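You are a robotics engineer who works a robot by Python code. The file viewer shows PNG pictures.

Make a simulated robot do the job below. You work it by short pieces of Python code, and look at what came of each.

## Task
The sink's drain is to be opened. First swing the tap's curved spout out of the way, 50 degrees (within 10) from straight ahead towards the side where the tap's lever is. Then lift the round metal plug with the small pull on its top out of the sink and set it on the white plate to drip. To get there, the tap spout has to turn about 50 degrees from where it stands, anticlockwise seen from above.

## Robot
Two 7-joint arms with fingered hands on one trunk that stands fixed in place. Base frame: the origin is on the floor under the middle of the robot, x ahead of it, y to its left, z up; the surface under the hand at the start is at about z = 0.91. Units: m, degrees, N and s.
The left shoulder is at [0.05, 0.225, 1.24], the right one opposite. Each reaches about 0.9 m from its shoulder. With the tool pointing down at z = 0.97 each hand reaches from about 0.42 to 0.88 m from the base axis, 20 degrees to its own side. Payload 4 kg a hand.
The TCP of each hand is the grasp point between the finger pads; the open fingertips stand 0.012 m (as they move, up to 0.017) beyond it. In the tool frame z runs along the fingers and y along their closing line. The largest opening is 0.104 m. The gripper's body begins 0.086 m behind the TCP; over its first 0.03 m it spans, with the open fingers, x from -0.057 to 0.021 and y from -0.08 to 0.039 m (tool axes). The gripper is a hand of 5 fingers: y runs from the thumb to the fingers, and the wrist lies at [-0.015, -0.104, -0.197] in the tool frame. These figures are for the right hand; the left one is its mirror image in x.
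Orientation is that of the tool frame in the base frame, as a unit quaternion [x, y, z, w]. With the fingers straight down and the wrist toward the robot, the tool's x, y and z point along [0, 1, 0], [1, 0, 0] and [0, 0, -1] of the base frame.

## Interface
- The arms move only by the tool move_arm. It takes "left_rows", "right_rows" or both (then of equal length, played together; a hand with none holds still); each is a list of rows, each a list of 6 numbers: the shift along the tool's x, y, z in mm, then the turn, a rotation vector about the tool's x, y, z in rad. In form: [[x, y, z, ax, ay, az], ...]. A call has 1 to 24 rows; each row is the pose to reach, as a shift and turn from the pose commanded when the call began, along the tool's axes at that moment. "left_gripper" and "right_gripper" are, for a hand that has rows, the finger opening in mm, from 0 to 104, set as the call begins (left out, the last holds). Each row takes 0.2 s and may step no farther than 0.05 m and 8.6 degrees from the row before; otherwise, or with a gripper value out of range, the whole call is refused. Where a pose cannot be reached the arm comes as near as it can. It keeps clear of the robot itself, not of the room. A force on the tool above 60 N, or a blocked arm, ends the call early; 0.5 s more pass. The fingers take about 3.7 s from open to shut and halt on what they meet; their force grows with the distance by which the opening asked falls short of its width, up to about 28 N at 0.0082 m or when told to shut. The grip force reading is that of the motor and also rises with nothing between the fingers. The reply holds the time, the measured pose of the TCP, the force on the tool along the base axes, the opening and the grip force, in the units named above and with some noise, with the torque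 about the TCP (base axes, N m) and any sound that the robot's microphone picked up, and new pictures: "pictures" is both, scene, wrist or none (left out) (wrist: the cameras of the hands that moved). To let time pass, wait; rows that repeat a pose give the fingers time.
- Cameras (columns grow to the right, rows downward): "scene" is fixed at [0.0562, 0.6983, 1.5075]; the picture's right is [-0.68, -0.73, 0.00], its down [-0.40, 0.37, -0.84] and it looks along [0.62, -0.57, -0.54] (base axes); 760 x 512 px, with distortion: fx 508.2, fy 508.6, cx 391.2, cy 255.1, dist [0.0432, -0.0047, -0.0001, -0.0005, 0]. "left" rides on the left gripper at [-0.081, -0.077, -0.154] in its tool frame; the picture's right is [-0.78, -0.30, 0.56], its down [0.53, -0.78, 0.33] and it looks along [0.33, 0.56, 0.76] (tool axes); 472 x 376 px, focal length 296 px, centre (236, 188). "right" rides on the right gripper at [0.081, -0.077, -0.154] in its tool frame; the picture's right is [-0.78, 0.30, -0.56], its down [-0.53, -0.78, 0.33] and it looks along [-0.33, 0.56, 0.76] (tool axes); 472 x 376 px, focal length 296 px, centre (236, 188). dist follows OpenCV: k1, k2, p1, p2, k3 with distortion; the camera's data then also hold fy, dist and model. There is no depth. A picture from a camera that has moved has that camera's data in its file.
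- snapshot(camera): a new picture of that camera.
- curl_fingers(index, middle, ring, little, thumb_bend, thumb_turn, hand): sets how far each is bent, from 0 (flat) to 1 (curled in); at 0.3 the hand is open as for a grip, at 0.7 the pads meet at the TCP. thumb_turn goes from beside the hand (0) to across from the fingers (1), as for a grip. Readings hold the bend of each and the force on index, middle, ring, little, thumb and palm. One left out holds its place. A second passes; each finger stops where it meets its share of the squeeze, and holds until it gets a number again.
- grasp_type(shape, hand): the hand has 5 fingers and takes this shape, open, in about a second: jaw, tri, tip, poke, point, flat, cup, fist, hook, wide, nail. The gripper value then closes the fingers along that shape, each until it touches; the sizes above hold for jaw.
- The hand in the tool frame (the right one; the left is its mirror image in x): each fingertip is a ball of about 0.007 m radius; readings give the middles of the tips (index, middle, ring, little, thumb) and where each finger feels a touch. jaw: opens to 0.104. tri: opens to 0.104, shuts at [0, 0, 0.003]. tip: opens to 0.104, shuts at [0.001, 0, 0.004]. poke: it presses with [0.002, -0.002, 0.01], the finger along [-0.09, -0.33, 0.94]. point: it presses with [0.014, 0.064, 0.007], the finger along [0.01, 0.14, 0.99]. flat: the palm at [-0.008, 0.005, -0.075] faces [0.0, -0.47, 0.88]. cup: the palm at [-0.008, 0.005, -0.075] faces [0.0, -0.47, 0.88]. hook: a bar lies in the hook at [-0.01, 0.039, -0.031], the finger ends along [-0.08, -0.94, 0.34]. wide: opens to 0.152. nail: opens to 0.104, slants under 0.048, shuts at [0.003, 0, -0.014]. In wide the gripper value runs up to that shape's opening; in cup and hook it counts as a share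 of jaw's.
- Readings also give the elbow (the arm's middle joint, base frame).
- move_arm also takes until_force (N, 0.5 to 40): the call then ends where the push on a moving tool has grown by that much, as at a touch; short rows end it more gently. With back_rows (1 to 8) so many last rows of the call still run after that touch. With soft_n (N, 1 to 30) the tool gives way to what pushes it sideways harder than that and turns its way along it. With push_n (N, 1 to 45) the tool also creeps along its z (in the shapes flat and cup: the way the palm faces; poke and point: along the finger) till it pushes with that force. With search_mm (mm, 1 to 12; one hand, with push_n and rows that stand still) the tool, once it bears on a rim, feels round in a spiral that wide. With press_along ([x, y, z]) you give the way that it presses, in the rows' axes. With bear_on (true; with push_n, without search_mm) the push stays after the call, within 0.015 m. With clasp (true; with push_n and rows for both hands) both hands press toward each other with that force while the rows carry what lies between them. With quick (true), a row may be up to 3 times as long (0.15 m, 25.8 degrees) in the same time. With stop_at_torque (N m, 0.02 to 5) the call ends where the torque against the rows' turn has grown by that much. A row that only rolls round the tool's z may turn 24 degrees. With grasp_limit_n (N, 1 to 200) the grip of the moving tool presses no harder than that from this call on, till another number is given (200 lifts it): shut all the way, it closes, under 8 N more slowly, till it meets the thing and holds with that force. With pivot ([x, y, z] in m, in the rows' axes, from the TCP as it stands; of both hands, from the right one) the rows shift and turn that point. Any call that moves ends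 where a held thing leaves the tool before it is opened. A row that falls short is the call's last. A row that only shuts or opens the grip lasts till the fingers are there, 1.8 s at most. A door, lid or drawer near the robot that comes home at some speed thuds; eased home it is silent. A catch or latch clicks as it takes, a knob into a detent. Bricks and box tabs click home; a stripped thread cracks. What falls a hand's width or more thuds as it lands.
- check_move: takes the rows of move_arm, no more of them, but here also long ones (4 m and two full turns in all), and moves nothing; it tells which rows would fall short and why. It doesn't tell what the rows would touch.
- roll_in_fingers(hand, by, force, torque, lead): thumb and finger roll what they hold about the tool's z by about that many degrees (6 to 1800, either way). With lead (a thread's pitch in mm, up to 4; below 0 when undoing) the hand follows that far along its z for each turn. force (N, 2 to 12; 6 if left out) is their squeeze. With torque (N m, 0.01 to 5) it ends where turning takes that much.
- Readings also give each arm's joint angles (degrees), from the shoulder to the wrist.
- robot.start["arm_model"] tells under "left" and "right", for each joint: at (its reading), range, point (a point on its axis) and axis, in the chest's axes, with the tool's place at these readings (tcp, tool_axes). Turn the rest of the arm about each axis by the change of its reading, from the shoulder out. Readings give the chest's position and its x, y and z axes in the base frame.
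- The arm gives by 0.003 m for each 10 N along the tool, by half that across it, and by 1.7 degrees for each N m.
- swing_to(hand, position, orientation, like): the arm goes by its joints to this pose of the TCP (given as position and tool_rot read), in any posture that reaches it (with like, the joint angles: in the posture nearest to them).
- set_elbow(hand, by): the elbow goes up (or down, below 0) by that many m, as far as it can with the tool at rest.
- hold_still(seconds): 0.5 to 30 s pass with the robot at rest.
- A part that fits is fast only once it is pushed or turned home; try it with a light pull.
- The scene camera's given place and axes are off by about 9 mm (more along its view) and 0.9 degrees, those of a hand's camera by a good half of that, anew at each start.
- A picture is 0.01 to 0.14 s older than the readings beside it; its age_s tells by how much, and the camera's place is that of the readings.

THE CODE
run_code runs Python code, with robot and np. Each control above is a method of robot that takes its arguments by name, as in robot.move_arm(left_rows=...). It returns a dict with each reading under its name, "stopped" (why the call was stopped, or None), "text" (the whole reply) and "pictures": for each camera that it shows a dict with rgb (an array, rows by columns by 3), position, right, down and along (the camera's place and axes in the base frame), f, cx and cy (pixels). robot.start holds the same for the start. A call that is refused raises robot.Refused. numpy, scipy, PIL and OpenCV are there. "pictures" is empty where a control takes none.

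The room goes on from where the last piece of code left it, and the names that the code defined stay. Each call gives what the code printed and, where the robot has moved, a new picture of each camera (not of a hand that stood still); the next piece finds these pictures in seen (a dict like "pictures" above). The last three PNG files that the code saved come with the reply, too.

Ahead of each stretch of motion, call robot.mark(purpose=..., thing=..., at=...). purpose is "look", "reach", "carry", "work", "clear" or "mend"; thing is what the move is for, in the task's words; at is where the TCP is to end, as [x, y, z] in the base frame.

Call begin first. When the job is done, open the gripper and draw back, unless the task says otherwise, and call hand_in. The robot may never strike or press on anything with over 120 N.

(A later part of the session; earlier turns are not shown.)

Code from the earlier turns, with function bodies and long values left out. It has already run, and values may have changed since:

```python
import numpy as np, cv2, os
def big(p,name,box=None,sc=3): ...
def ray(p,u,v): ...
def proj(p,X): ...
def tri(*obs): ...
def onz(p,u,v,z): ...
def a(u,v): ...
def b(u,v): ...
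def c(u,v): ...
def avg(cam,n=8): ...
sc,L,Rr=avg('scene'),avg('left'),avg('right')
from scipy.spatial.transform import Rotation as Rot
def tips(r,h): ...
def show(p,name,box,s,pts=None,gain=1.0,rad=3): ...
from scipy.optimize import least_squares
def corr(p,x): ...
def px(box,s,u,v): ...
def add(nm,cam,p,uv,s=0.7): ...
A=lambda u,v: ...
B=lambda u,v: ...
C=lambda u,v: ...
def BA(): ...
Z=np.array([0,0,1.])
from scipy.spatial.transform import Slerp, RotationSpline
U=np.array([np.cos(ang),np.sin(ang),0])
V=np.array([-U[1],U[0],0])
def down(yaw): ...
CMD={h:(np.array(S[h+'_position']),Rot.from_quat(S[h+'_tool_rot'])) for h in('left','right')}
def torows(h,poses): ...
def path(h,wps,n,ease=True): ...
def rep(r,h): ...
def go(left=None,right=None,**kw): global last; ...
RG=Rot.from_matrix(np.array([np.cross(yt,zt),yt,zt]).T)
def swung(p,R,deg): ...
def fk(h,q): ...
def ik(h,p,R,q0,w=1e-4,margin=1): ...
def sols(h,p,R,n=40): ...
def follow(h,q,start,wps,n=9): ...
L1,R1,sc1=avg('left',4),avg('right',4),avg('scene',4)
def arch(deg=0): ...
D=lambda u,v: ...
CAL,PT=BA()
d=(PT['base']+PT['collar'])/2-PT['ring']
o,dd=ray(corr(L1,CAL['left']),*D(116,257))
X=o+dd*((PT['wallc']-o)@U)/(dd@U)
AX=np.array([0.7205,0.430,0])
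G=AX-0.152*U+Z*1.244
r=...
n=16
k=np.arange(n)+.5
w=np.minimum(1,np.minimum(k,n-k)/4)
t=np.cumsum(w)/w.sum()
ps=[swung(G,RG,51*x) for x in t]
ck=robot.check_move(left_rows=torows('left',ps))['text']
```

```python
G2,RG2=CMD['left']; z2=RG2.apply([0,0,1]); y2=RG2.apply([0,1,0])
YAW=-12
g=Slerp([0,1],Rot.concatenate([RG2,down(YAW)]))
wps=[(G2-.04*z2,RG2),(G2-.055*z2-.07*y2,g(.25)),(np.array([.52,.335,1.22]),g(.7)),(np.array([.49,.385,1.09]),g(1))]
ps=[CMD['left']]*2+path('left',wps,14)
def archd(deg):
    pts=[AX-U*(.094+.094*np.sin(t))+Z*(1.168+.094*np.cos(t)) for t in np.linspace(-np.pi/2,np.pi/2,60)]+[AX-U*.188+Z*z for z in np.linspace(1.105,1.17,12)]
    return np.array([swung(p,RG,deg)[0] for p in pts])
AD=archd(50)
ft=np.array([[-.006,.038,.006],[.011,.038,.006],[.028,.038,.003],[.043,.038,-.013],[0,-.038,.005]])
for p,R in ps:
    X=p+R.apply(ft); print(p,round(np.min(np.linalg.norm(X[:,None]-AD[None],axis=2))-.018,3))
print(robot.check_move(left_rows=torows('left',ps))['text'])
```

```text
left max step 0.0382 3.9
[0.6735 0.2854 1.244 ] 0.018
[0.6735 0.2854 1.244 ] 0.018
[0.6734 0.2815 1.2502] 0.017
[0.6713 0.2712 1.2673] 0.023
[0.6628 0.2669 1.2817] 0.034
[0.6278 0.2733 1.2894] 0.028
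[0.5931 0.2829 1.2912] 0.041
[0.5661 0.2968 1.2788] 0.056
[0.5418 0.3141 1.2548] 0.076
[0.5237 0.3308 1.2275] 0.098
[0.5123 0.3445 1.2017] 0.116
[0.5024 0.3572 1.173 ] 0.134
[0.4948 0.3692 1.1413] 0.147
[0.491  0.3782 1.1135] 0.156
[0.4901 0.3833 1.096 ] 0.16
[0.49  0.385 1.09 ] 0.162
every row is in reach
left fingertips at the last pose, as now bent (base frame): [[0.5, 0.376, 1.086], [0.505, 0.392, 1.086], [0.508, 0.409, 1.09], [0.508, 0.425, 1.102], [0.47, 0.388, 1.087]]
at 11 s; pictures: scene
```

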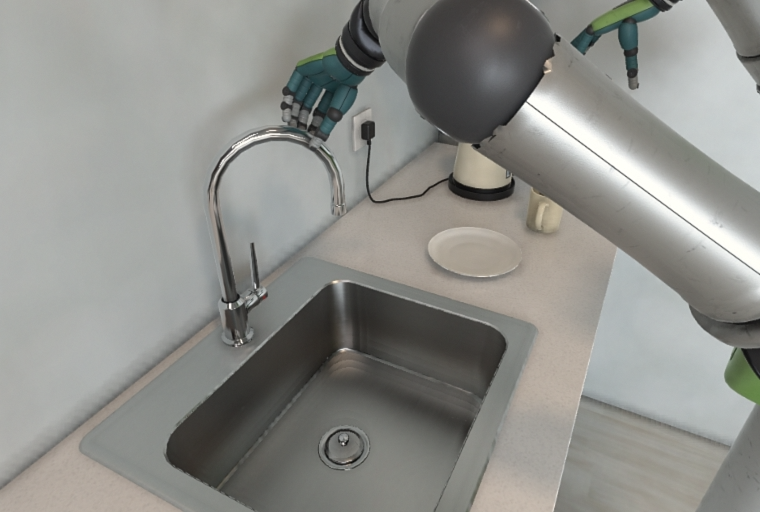

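```python
robot.mark(purpose="clear",thing="the tap's curved spout",at=ps[-1][0].tolist())
r3=go(left=[CMD['left']]+ps,left_gripper=56)
L3,sc3=avg('left',4),avg('scene',3)
show(corr(L3,CAL['left']),'a.png',(0,0,472,376),3,np.vstack([arch(50),PT['knob'],PT['drain'],PT['lever']]))
qa=np.array(r3['left_joint angles'])
for T in ([.515,.365,.98],[.52,.362,.93],[.525,.36,.88]):
    T=np.array(T); print(T)
    for q in [q for q in sols('left',T,down(YAW),60) if 55<q[1]<90 and q[4]>0 and q[5]<0]:
        tr_=np.array([fk('left',qa+(q-qa)*t)[0] for t in np.linspace(0,1,11)])
        print('  ',q.round(0),np.linalg.norm(tr_-np.linspace(tr_[0],tr_[-1],11),axis=1).max().round(3),tr_[5],fk('left',q)[2][3])
```

```text
left t 15.8 stopped None
   position [0.4891, 0.3841, 1.089]
   tool_rot [0.778, 0.629, 0.001, 0.0]
   ft_force [0.4, 0.0, -0.3]
   torque [-0.04, 0.02, 0.0]
   grip_width 0.055
   gripper_force 0.0
   finger forces [0.0, 0.0, 0.0, 0.0, 0.1, 0.1]
   joint angles [-38.5, 96.8, 43.2, 116.0, 83.5, -56.9, 22.1]
   elbow [0.0966, 0.5696, 1.2724]
   err [-0.0009 -0.0009 -0.001 ]
[0.515 0.365 0.98 ]
   [ 18.  58.  -9. 113.  56. -75.  13.] 0.085 [0.4696 0.4533 1.0287] [0.1278 0.519  1.0658]
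   [ 128.   73. -146.  113.   70.  -36.   36.] 0.052 [0.4939 0.3686 1.0007] [0.1496 0.5562 1.2973]
   [ 119.   76. -134.  113.   69.  -40.   34.] 0.041 [0.4904 0.3873 1.008 ] [0.1437 0.5609 1.2758]
   [ 119.   76. -134.  113.   69.  -40.   34.] 0.041 [0.4904 0.3877 1.0082] [0.1435 0.561  1.2754]
   [ 50.  77. -55. 113.  65. -54.  26.] 0.055 [0.4827 0.4261 1.0289] [0.1278 0.563  1.1891]
   [ 105.   78. -118.  113.   69.  -43.   32.] 0.044 [0.4874 0.4027 1.015 ] [0.1386 0.5638 1.2547]
   [ 72.  79. -80. 113.  67. -50.  28.] 0.051 [0.4842 0.42   1.0252] [0.1314 0.5651 1.2164]
   [ 72.  79. -81. 113.  67. -50.  28.] 0.051 [0.4842 0.4198 1.025 ] [0.1316 0.5651 1.2173]
   [ 87.  79. -97. 113.  68. -47.  30.] 0.049 [0.4852 0.4143 1.0215] [0.1342 0.5652 1.2328]
[0.52  0.362 0.93 ]
   [ 16.  58. -14. 110.  53. -67.  14.] 0.091 [0.4735 0.4582 1.0057] [0.12   0.5183 1.0612]
   [ 29.  70. -37. 110.  58. -55.  23.] 0.072 [0.4823 0.4413 1.006 ] [0.1274 0.5502 1.1346]
   [ 106.   74. -128.  110.   62.  -35.   40.] 0.047 [0.4934 0.3957 0.9818] [0.162  0.5566 1.2584]
   [ 41.  74. -52. 110.  59. -51.  26.] 0.066 [0.4848 0.4356 1.0045] [0.1328 0.5566 1.1624]
   [ 105.   74. -128.  110.   62.  -35.   40.] 0.047 [0.4933 0.3959 0.9819] [0.1619 0.5567 1.2582]
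   [ 103.   74. -125.  110.   62.  -36.   39.] 0.048 [0.4926 0.3997 0.9838] [0.1599 0.5576 1.253 ]
   [  96.   75. -117.  110.   62.  -37.   37.] 0.05 [0.4911 0.4072 0.9876] [0.1559 0.5591 1.2421]
   [ 57.  76. -71. 110.  60. -46.  30.] 0.061 [0.4866 0.4296 1.0013] [0.1394 0.5601 1.1895]
   [  88.   76. -107.  110.   61.  -39.   35.] 0.053 [0.4897 0.4143 0.9916] [0.1516 0.5603 1.2299]
   [ 60.  76. -75. 110.  61. -46.  30.] 0.06 [0.4869 0.4285 1.0006] [0.1405 0.5604 1.1935]
   [ 66.  77. -82. 110.  61. -44.  31.] 0.059 [0.4874 0.4261 0.9991] [0.1428 0.5608 1.2017]
   [ 68.  77. -84. 110.  61. -44.  32.] 0.058 [0.4876 0.4252 0.9985] [0.1436 0.5609 1.2044]
   [ 71.  77. -87. 110.  61. -43.  32.] 0.058 [0.4878 0.4241 0.9977] [0.1446 0.561  1.2077]
   [ 75.  77. -92. 110.  61. -42.  33.] 0.056 [0.4882 0.4219 0.9963] [0.1463 0.561  1.2135]
[0.525 0.36  0.88 ]
   [ 15.  57. -20. 105.  50. -60.  14.] 0.099 [0.4777 0.4668 0.9829] [0.118  0.5146 1.0546]
   [ 15.  57. -21. 105.  50. -59.  14.] 0.099 [0.4779 0.4663 0.9829] [0.1183 0.5156 1.0563]
   [ 34.  69. -50. 105.  54. -47.  26.] 0.079 [0.4868 0.4483 0.9803] [0.1373 0.5474 1.1337]
   [ 41.  71. -59. 105.  55. -45.  28.] 0.075 [0.4881 0.4448 0.9787] [0.1424 0.5506 1.1488]
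   [ 56.  73. -77. 105.  55. -40.  33.] 0.07 [0.4902 0.4377 0.9743] [0.1525 0.554  1.1757]
   [ 70.  73. -94. 105.  55. -37.  37.] 0.065 [0.492  0.4293 0.9686] [0.1621 0.5545 1.1983]
at 16 s; pictures: scene, left, a.png
```

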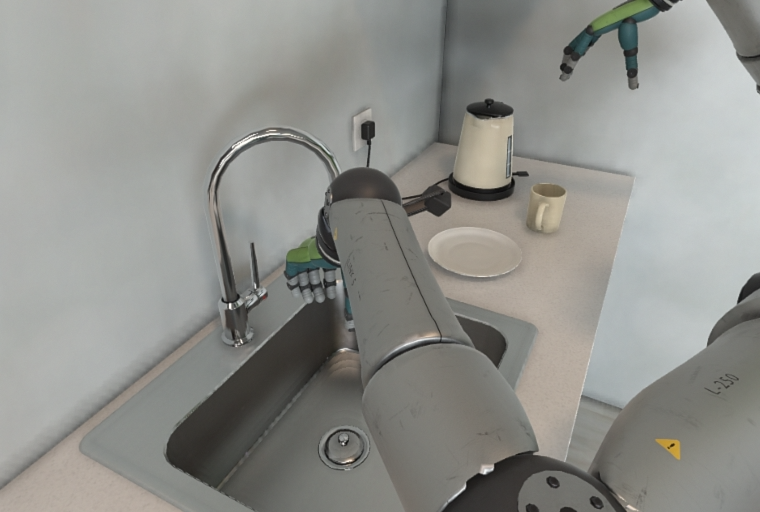

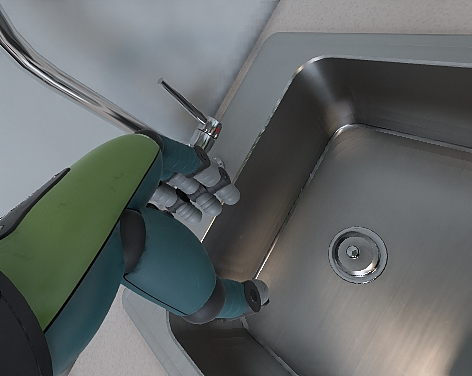

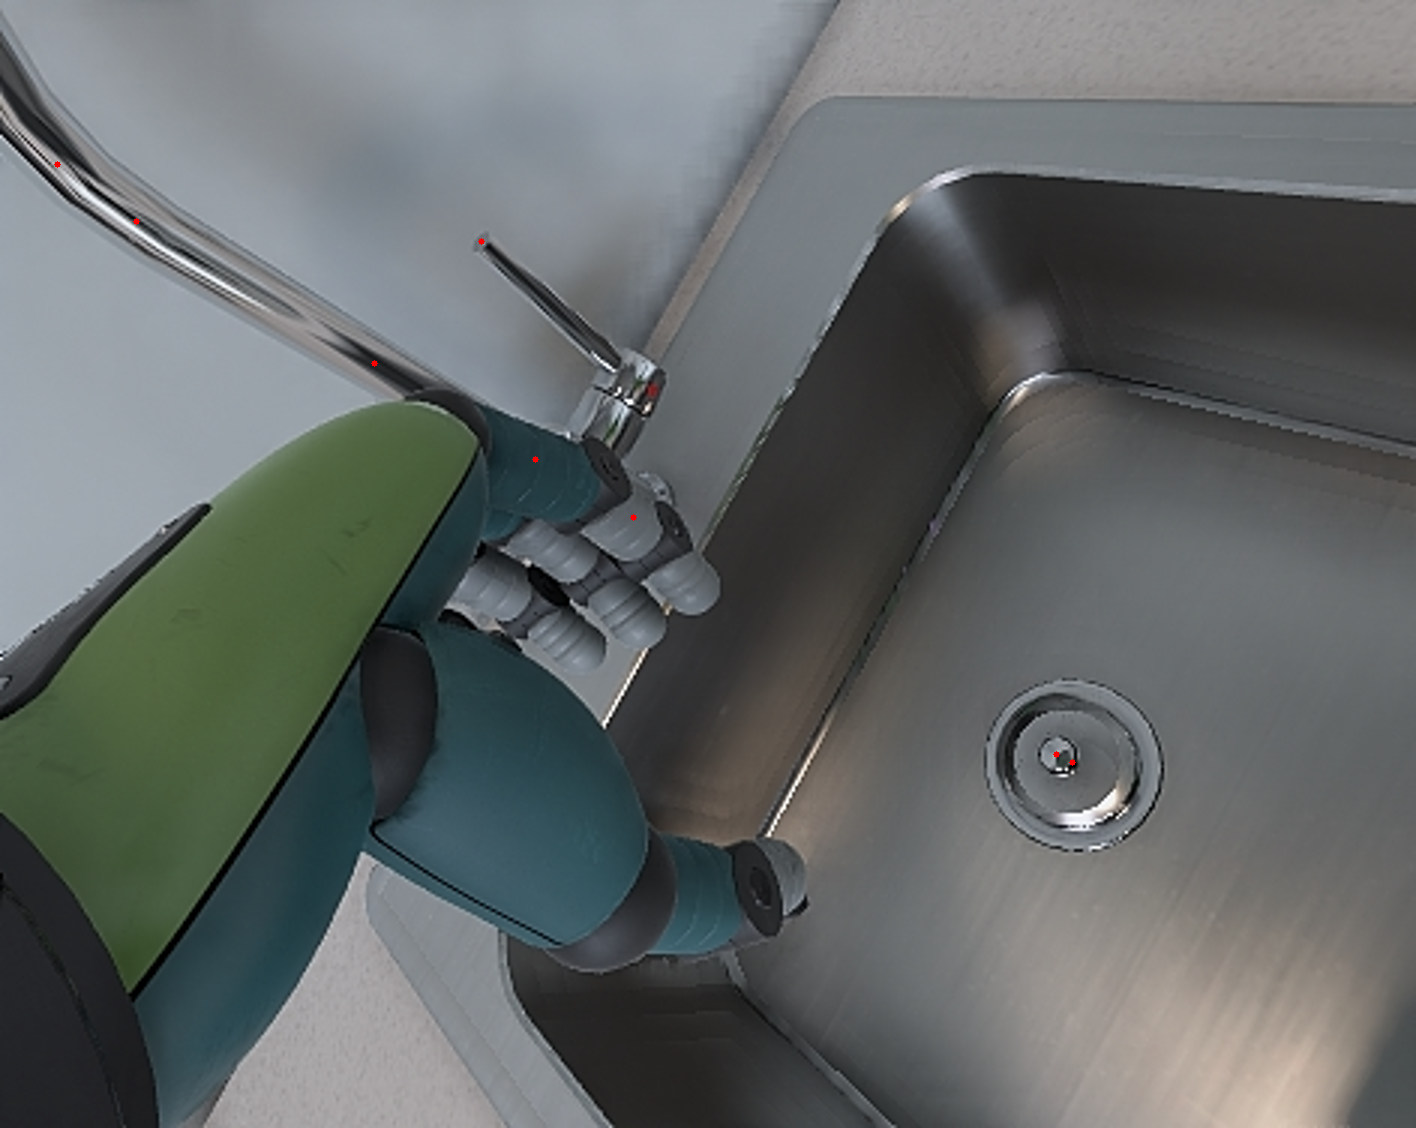

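```python
T=np.array([.515,.365,.97])
robot.mark(purpose="reach",thing="the round metal plug",at=[.5295,.359,.765])
r4=robot.swing_to(hand='left',position=T.tolist(),orientation=down(YAW).as_quat().tolist(),like=[42,75,-46,112,63,-56,24])
rep(r4,'left'); CMD['left']=(T,down(YAW)) if not r4['stopped'] else (np.array(r4['left_position']),Rot.from_quat(r4['left_tool_rot']))
print(robot.check_move(left_rows=torows('left',[(np.array([.5295,.359,.76]),down(YAW)),(np.array([.52,.33,.98]),down(YAW)),(np.array([.6,-.07,1.0]),down(-30)),(np.array([.6,-.07,.94]),down(-30))]))['text'])
```

```text
left t 19.0 stopped None
   position [0.5141, 0.3658, 0.9703]
   tool_rot [0.778, 0.628, -0.001, 0.001]
   ft_force [-0.5, 0.3, -0.2]
   torque [-0.01, 0.03, 0.01]
   grip_width 0.055
   gripper_force 0.1
   finger forces [0.0, 0.0, 0.0, 0.1, 0.0, 0.0]
   joint angles [39.3, 75.5, -44.7, 112.2, 63.6, -55.6, 24.4]
   elbow [0.1248, 0.5598, 1.1719]
every row is in reach
left fingertips at the last pose, as now bent (base frame): [[0.627, -0.093, 0.936], [0.636, -0.078, 0.936], [0.645, -0.064, 0.94], [0.654, -0.052, 0.953], [0.569, -0.052, 0.937]]
at 19 s; pictures: scene, left
```

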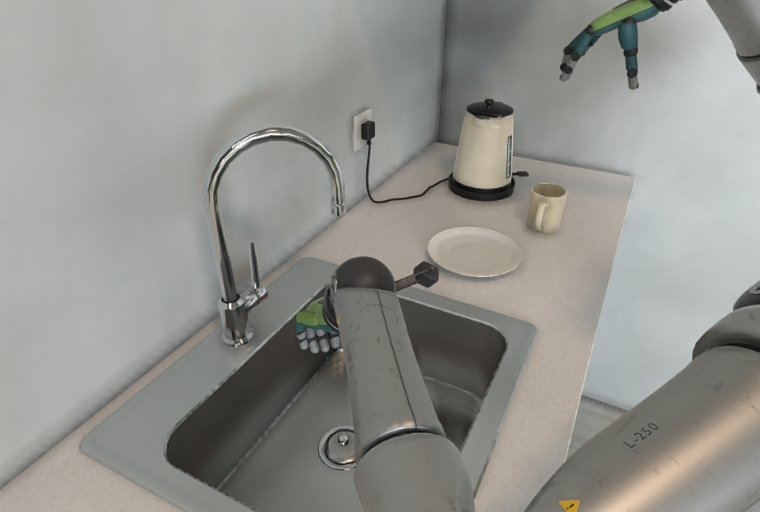

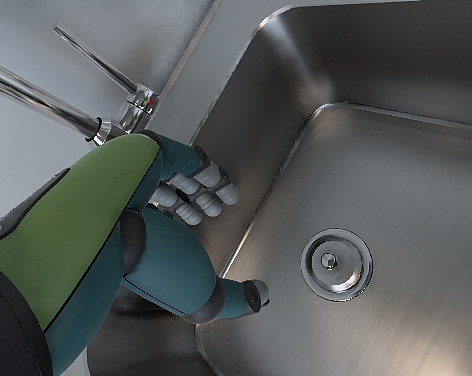

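```python
L4=avg('left',4)
robot.mark(purpose="reach",thing="the round metal plug",at=[.5295,.359,.765])
r=robot.grasp_type(shape='tri',hand='left')
r5=go(left=path('left',[(np.array([.529,.357,.805]),down(YAW))],9),left_gripper=40)
print(r5['left_fingertips'],r5['left_bend'])
L5=avg('left',6)
u,v=proj(corr(L5,CAL['left']),PT['drain'])[0].astype(int)
box5=(int(u-80),int(v-75),int(u+80),int(v+75)); print(box5)
show(corr(L5,CAL['left']),'a.png',box5,8,[PT['knob'],PT['drain']],gain=1.3)
```

```text
left max step 0.0236 0.0
left t 22.1 stopped None
   position [0.5284, 0.3582, 0.8066]
   tool_rot [0.777, 0.629, -0.001, 0.001]
   ft_force [0.3, -0.6, 0.1]
   torque [0.0, 0.03, 0.0]
   grip_width 0.0402
   gripper_force 0.0
   finger forces [0.1, 0.0, 0.1, 0.0, 0.0, 0.0]
   joint angles [28.3, 63.2, -50.5, 97.5, 48.4, -40.4, 24.9]
   elbow [0.1405, 0.5309, 1.0961]
   err [-0.0006  0.0012  0.0016]
[[-0.0078, 0.0266, 0.0039], [0.0088, 0.0273, 0.0042], [0.0249, -0.007, -0.0553], [0.0366, -0.008, -0.0605], [0.0002, -0.0283, 0.0027]] [0.55, 0.55, 0.95, 0.96, 0.55, 1.0]
(202, 180, 362, 330)
at 22 s; pictures: scene, left, a.png
```

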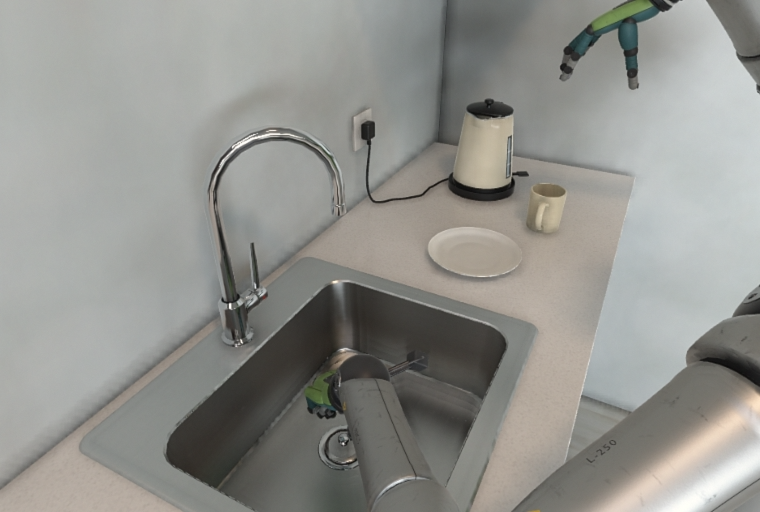

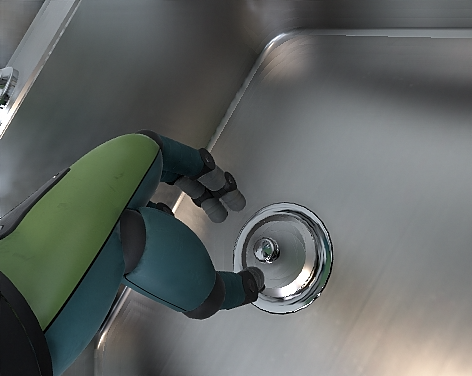

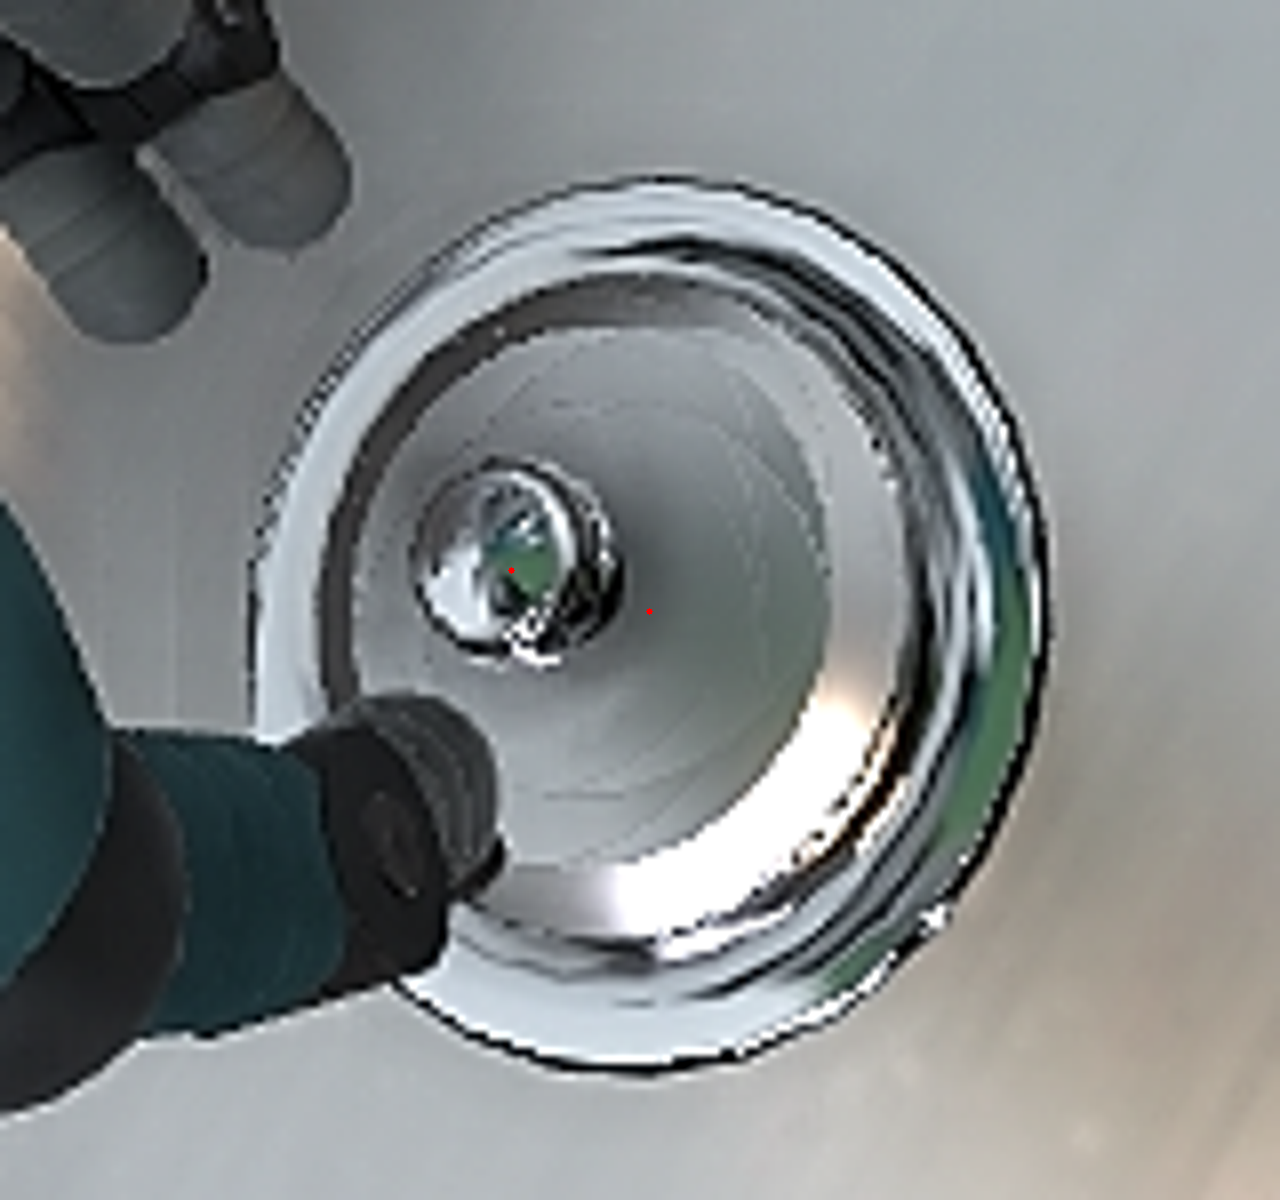

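```python
E=lambda u,v:px(box5,8,u,v); F=lambda u,v:px((305,410),14,u,v)
cl=lambda p:corr(p,CAL['left']); scc=corr(sc,CAL['scene'])
def fitcirc(views,x0,fix=None):
    def res(x):
        r=[]
        for p,pts in views:
            for uv in pts:
                o,d=ray(p,*uv); s=(x[2]-o[2])/d[2]; X=o+d*s; r.append((np.hypot(*(X[:2]-x[:2]))-x[3])/s*p['f'])
        if fix is not None: r+=list((x[:2]-fix)*1e4)
        return r
    so=least_squares(res,x0); return so.x,np.sqrt(np.mean(so.fun**2)).round(2)
fl=[(cl(L5),[E(*q) for q in[(660,177),(850,232),(1000,400),(1052,600),(1010,815),(870,990),(630,1077),(420,1000),(250,620),(310,410),(480,230)]]),
    (cl(L3),[D(*q) for q in[(1072,679),(1163,765),(1078,852),(985,765),(1137,704),(1012,828)]]),
    (cl(L),[B(*q) for q in[(805,926),(940,1045),(835,1143),(700,1025)]]),
    (scc,[F(*q) for q in[(186,540),(912,510),(520,842),(575,212),(300,775),(790,735)]])]
c1,e=fitcirc(fl,[.529,.358,.737,.045]); print('flange',c1,e)
print('flange, hand only',fitcirc(fl[:3],c1))
print('head',fitcirc([(cl(L5),[E(*q) for q in[(412,560),(500,458),(500,660),(588,555),(440,487),(436,628)]])],[.529,.358,.76,.009],c1[:2]))
print('foot',fitcirc([(cl(L5),[E(*q) for q in[(627,585),(608,525),(600,643),(560,660)]])],[.529,.358,.75,.007],c1[:2]))
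print('top inner',fitcirc([(cl(L5),[E(*q) for q in[(832,600),(620,325),(354,600),(560,868),(780,420),(770,745),(420,420)]])],[.529,.358,.745,.025],c1[:2]))
print('top outer',fitcirc([(cl(L5),[E(*q) for q in[(318,600),(640,270),(920,600),(620,945),(400,390),(840,820)]])],[.529,.358,.745,.03],c1[:2]))
print('knob',tri((cl(L5),*E(500,558)),(scc,*F(541,392))),tri((cl(L5),*E(500,558)),(cl(L3),*D(1057,753)),(cl(L),*B(806,1024))))
show(scc,'a.png',(305,410,385,480),14,[[c1[0],c1[1],z] for z in(.737,.745,.75,.755,.76,.765,.77)],gain=1.4)
sc5=avg('scene',4)
show(corr(sc5,CAL['scene']),'b.png',(290,370,390,480),10,tips(r5,'left'),gain=1.4)
show(cl(L5),'c.png',box5,8,tips(r5,'left'),gain=1.3)
```

```text
flange [0.5304 0.3588 0.7411 0.0455] 0.58
flange, hand only (array([0.5295, 0.3582, 0.7435, 0.045 ]), np.float64(0.55))
head (array([0.5304, 0.3588, 0.7659, 0.0096]), np.float64(0.27))
foot (array([0.5304, 0.3588, 0.7534, 0.0077]), np.float64(0.08))
top inner (array([0.5304, 0.3588, 0.7497, 0.0267]), np.float64(0.53))
top outer (array([0.5304, 0.3588, 0.7454, 0.0339]), np.float64(0.25))
knob (array([0.5301, 0.3588, 0.7641]), [0.001, 0.001]) (array([0.5293, 0.3583, 0.767 ]), [0.0004, 0.0006, 0.0006])
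at 22 s; pictures: a.png, b.png, c.png
```

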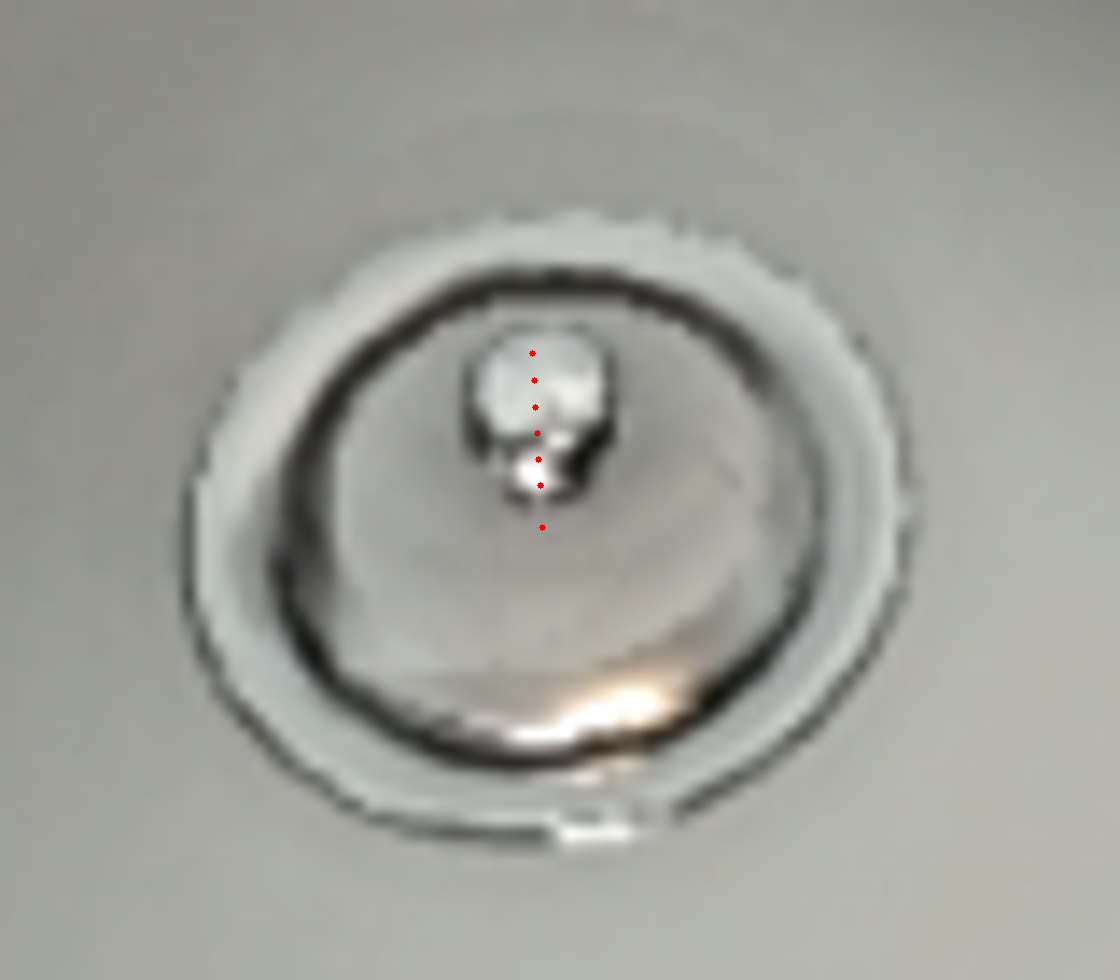

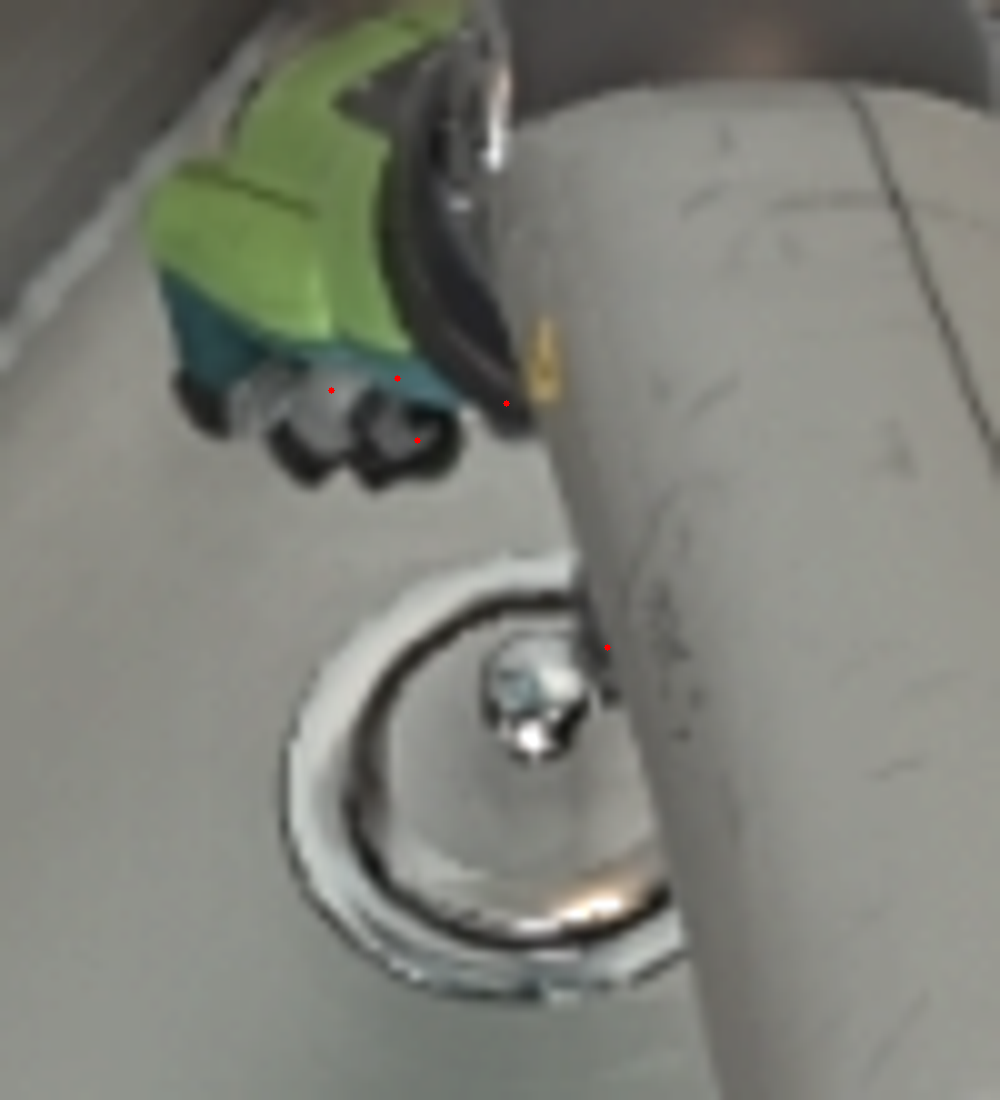

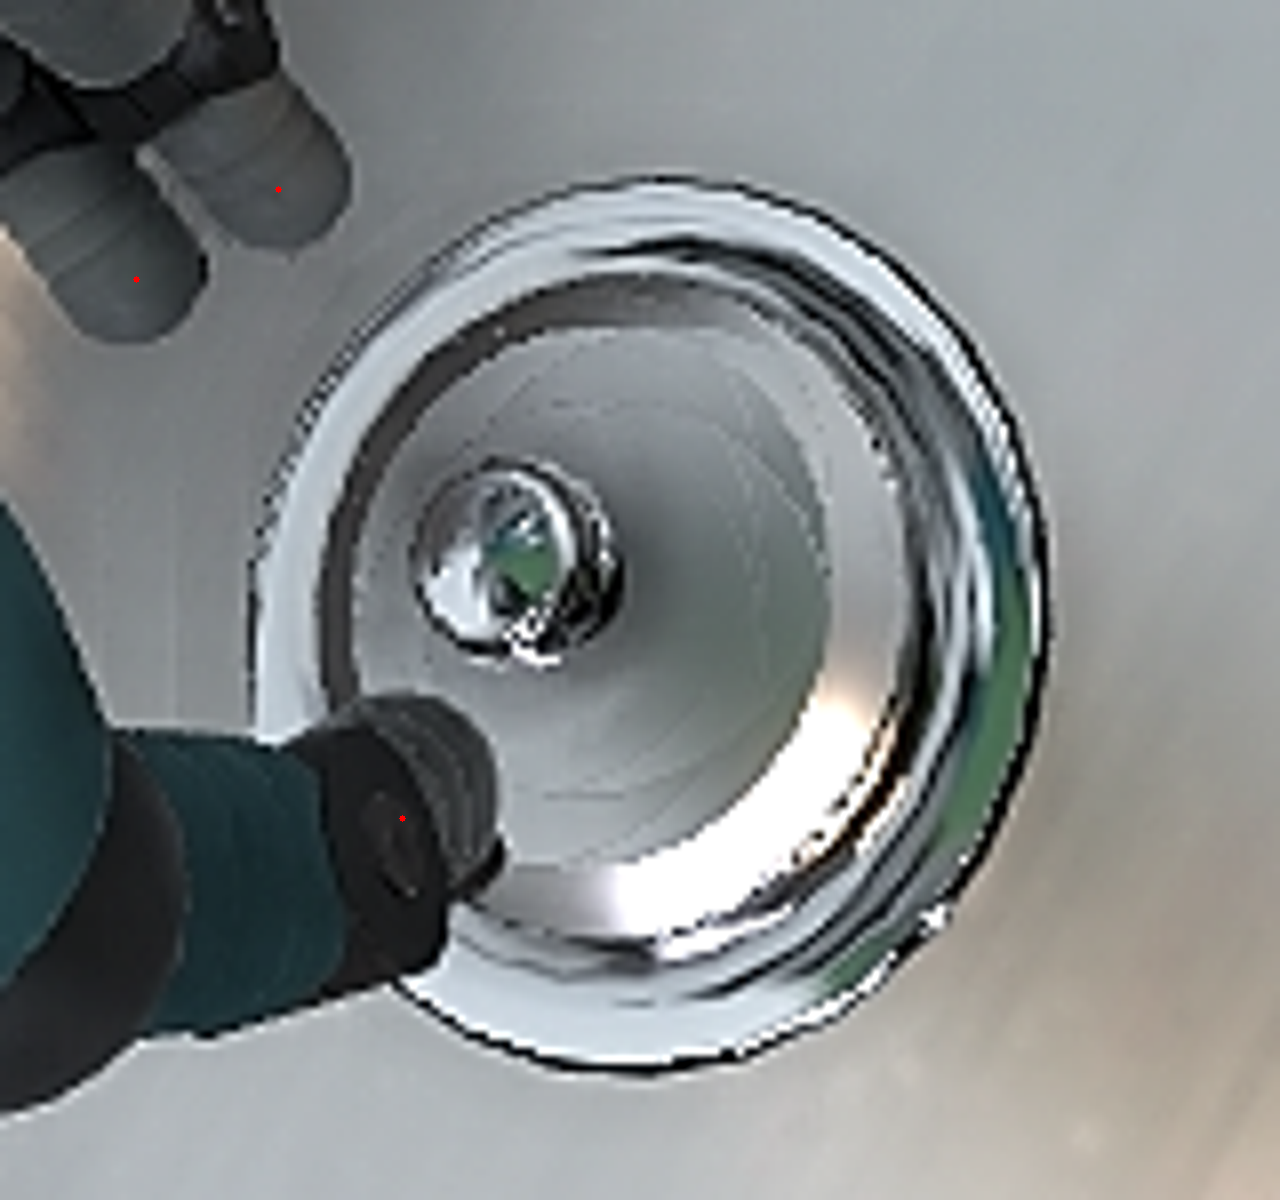

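```python
KP=np.array([.5303,.3578,.7615])
robot.mark(purpose="reach",thing="the round metal plug",at=KP.tolist())
r6=go(left=path('left',[(KP,down(YAW))],6),left_gripper=32,until_force=2.5)
print(r6['left_fingertips'])
L6=avg('left',4)
show(cl(L6),'a.png',(170,160,340,330),7,[[.530,.3586,.765]],gain=1.3)
```

```text
left max step 0.0091 0.0
left t 24.2 stopped None
   position [0.5315, 0.358, 0.7619]
   tool_rot [0.777, 0.629, -0.001, 0.001]
   ft_force [0.5, 0.4, 0.7]
   torque [0.01, 0.02, -0.01]
   grip_width 0.0316
   gripper_force 0.0
   finger forces [0.0, 0.0, 0.0, 0.1, 0.1, 0.0]
   joint angles [27.2, 59.6, -53.1, 91.5, 45.9, -35.7, 24.3]
   elbow [0.1481, 0.5194, 1.0733]
   err [0.0012 0.0002 0.0004]
[[-0.0086, 0.0235, 0.0046], [0.009, 0.0235, 0.004], [0.0253, -0.0072, -0.0547], [0.0372, -0.0083, -0.0618], [0.0009, -0.0237, 0.0026]]
at 24 s; pictures: scene, left, a.png
```

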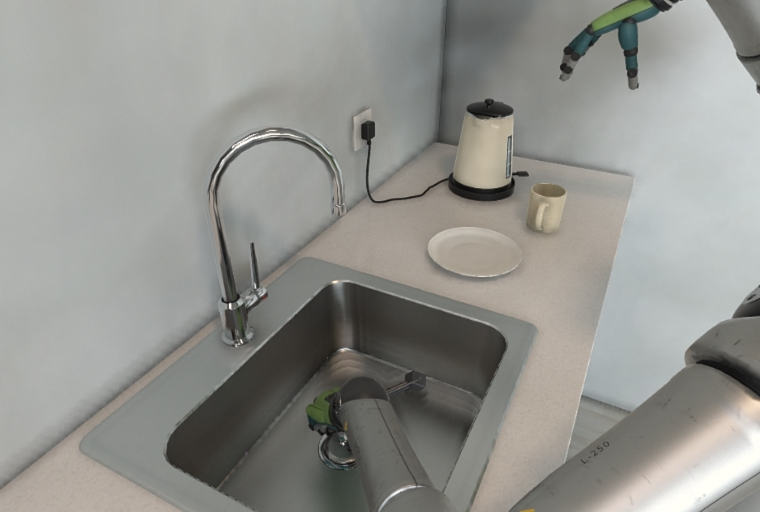

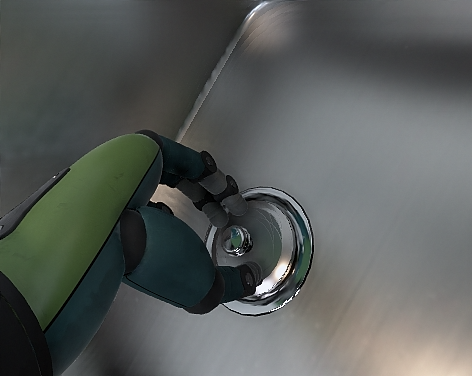

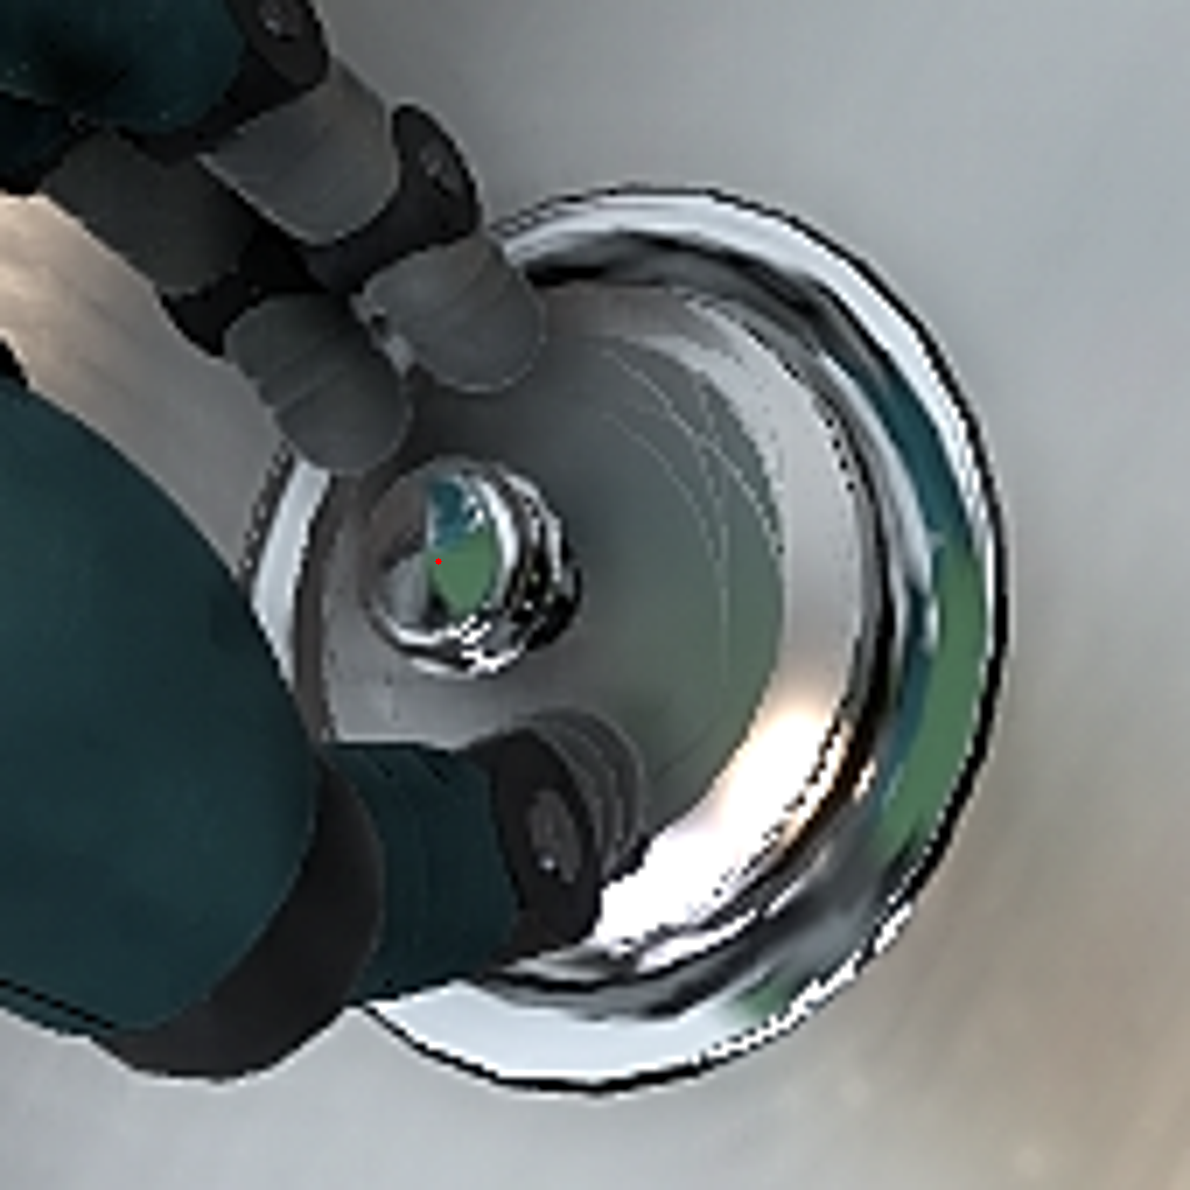

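```python
r7=go(left=[CMD['left']],left_gripper=0,grasp_limit_n=14)
print(r7['left_fingertips'],r7.get('left_mean force'))
L7=avg('left',4)
show(cl(L7),'a.png',(170,160,340,330),7,[[.530,.3586,.765]],gain=1.3)
cr=lambda p:corr(p,CAL['right'])
pv=[(cr(Rr),[C(*q) for q in[(725,888),(497,1150),(947,1130),(710,1393),(560,968),(570,1330),(885,960)]]),
    (cr(R1),[(78,121.5),(14,176),(151,182),(88,235)]),
    (scc,[px((200,0),4,*q) for q in[(912,995),(1075,908),(1115,1106)]]+[(521.5,256)]),
    (cl(L1),[D(*q) for q in[(960,75),(1030,170),(1150,98),(1213,2)]])]
PL,e=fitcirc(pv,[.6,-.07,.93,.09]); print('plate',PL,e)
```

```text
left t 25.9 stopped None
   position [0.5317, 0.358, 0.7615]
   tool_rot [0.777, 0.629, -0.001, 0.001]
   ft_force [0.0, -0.8, 0.4]
   torque [-0.02, -0.03, -0.03]
   grip_width 0.0122
   gripper_force 13.1
   finger forces [5.7, 4.9, 0.1, 0.0, 11.1, 0.0]
   joint angles [27.2, 59.5, -53.0, 91.4, 45.9, -35.6, 24.3]
   elbow [0.1458, 0.5189, 1.0725]
   err [0.0014 0.0002 0.    ]
left_touch: [[-0.0062, 0.0095, 0.0033], [0.0063, 0.0116, 0.0023], -, -, [0.0, -0.008, 0.0035]]
[[-0.0084, 0.0132, 0.0036], [0.0089, 0.015, 0.0032], [0.025, -0.0071, -0.0601], [0.0359, -0.0076, -0.066], [-0.0003, -0.0122, 0.0032]] [-0.12, -0.11, 0.24]
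plate [ 0.6129 -0.0726  0.9308  0.1008] 0.56
at 26 s; pictures: scene, left, a.png
```

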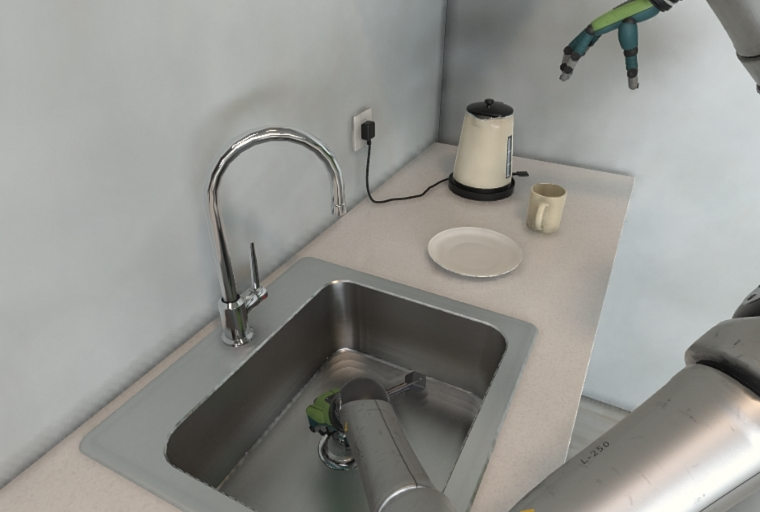

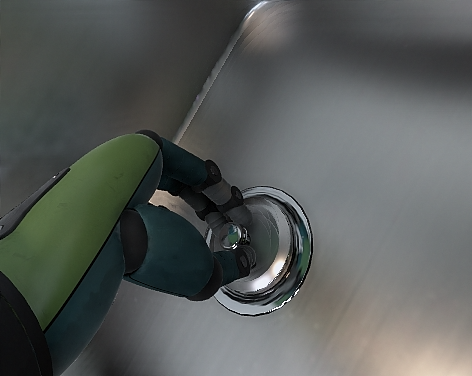

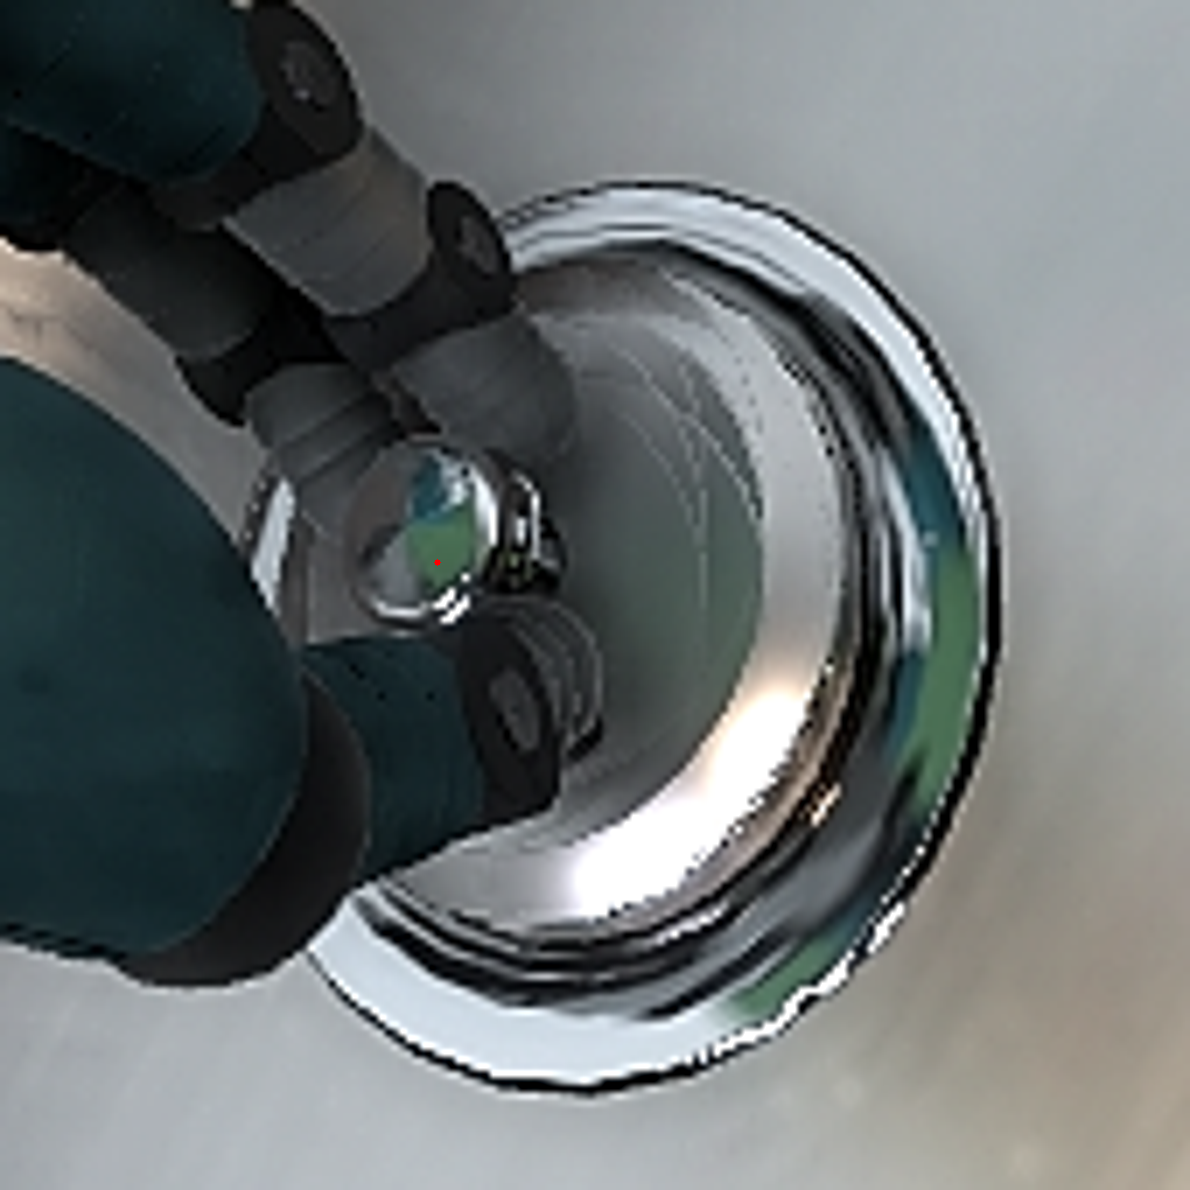

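```python
robot.mark(purpose="carry",thing="the round metal plug",at=[float(PL[0]),float(PL[1]),.95])
ps=[(KP+Z*h,down(YAW)) for h in(.003,.008,.015,.023,.033,.046,.062,.08,.095,.105)]
r8=go(left=ps); print(r8['left_fingertips'])
L8,sc8=avg('left',4),avg('scene',4)
show(cl(L8),'a.png',(170,160,380,330),6,gain=1.3)
show(corr(sc8,CAL['scene']),'b.png',(280,340,400,480),8,tips(r8,'left'),gain=1.4)
```

```text
left t 28.4 stopped None
   position [0.5304, 0.3585, 0.8682]
   tool_rot [0.777, 0.629, -0.001, 0.001]
   ft_force [0.4, -0.3, 0.0]
   torque [0.04, -0.02, 0.01]
   grip_width 0.0132
   gripper_force 13.9
   finger forces [7.0, 6.7, 0.0, 0.1, 13.0, 0.0]
   joint angles [32.5, 67.5, -48.8, 103.6, 53.3, -46.5, 25.0]
   elbow [0.139, 0.5426, 1.1235]
   err [0.0001 0.0007 0.0017]
left_touch: [[-0.0058, 0.0102, 0.0035], [0.0066, 0.0111, 0.0035], -, -, [-0.0003, -0.0074, 0.0033]]
[[-0.0084, 0.0132, 0.0036], [0.0087, 0.0143, 0.0026], [0.0249, -0.0054, -0.0647], [0.0369, -0.006, -0.0699], [-0.0003, -0.0122, 0.0032]]
at 28 s; pictures: scene, left, a.png, b.png
```

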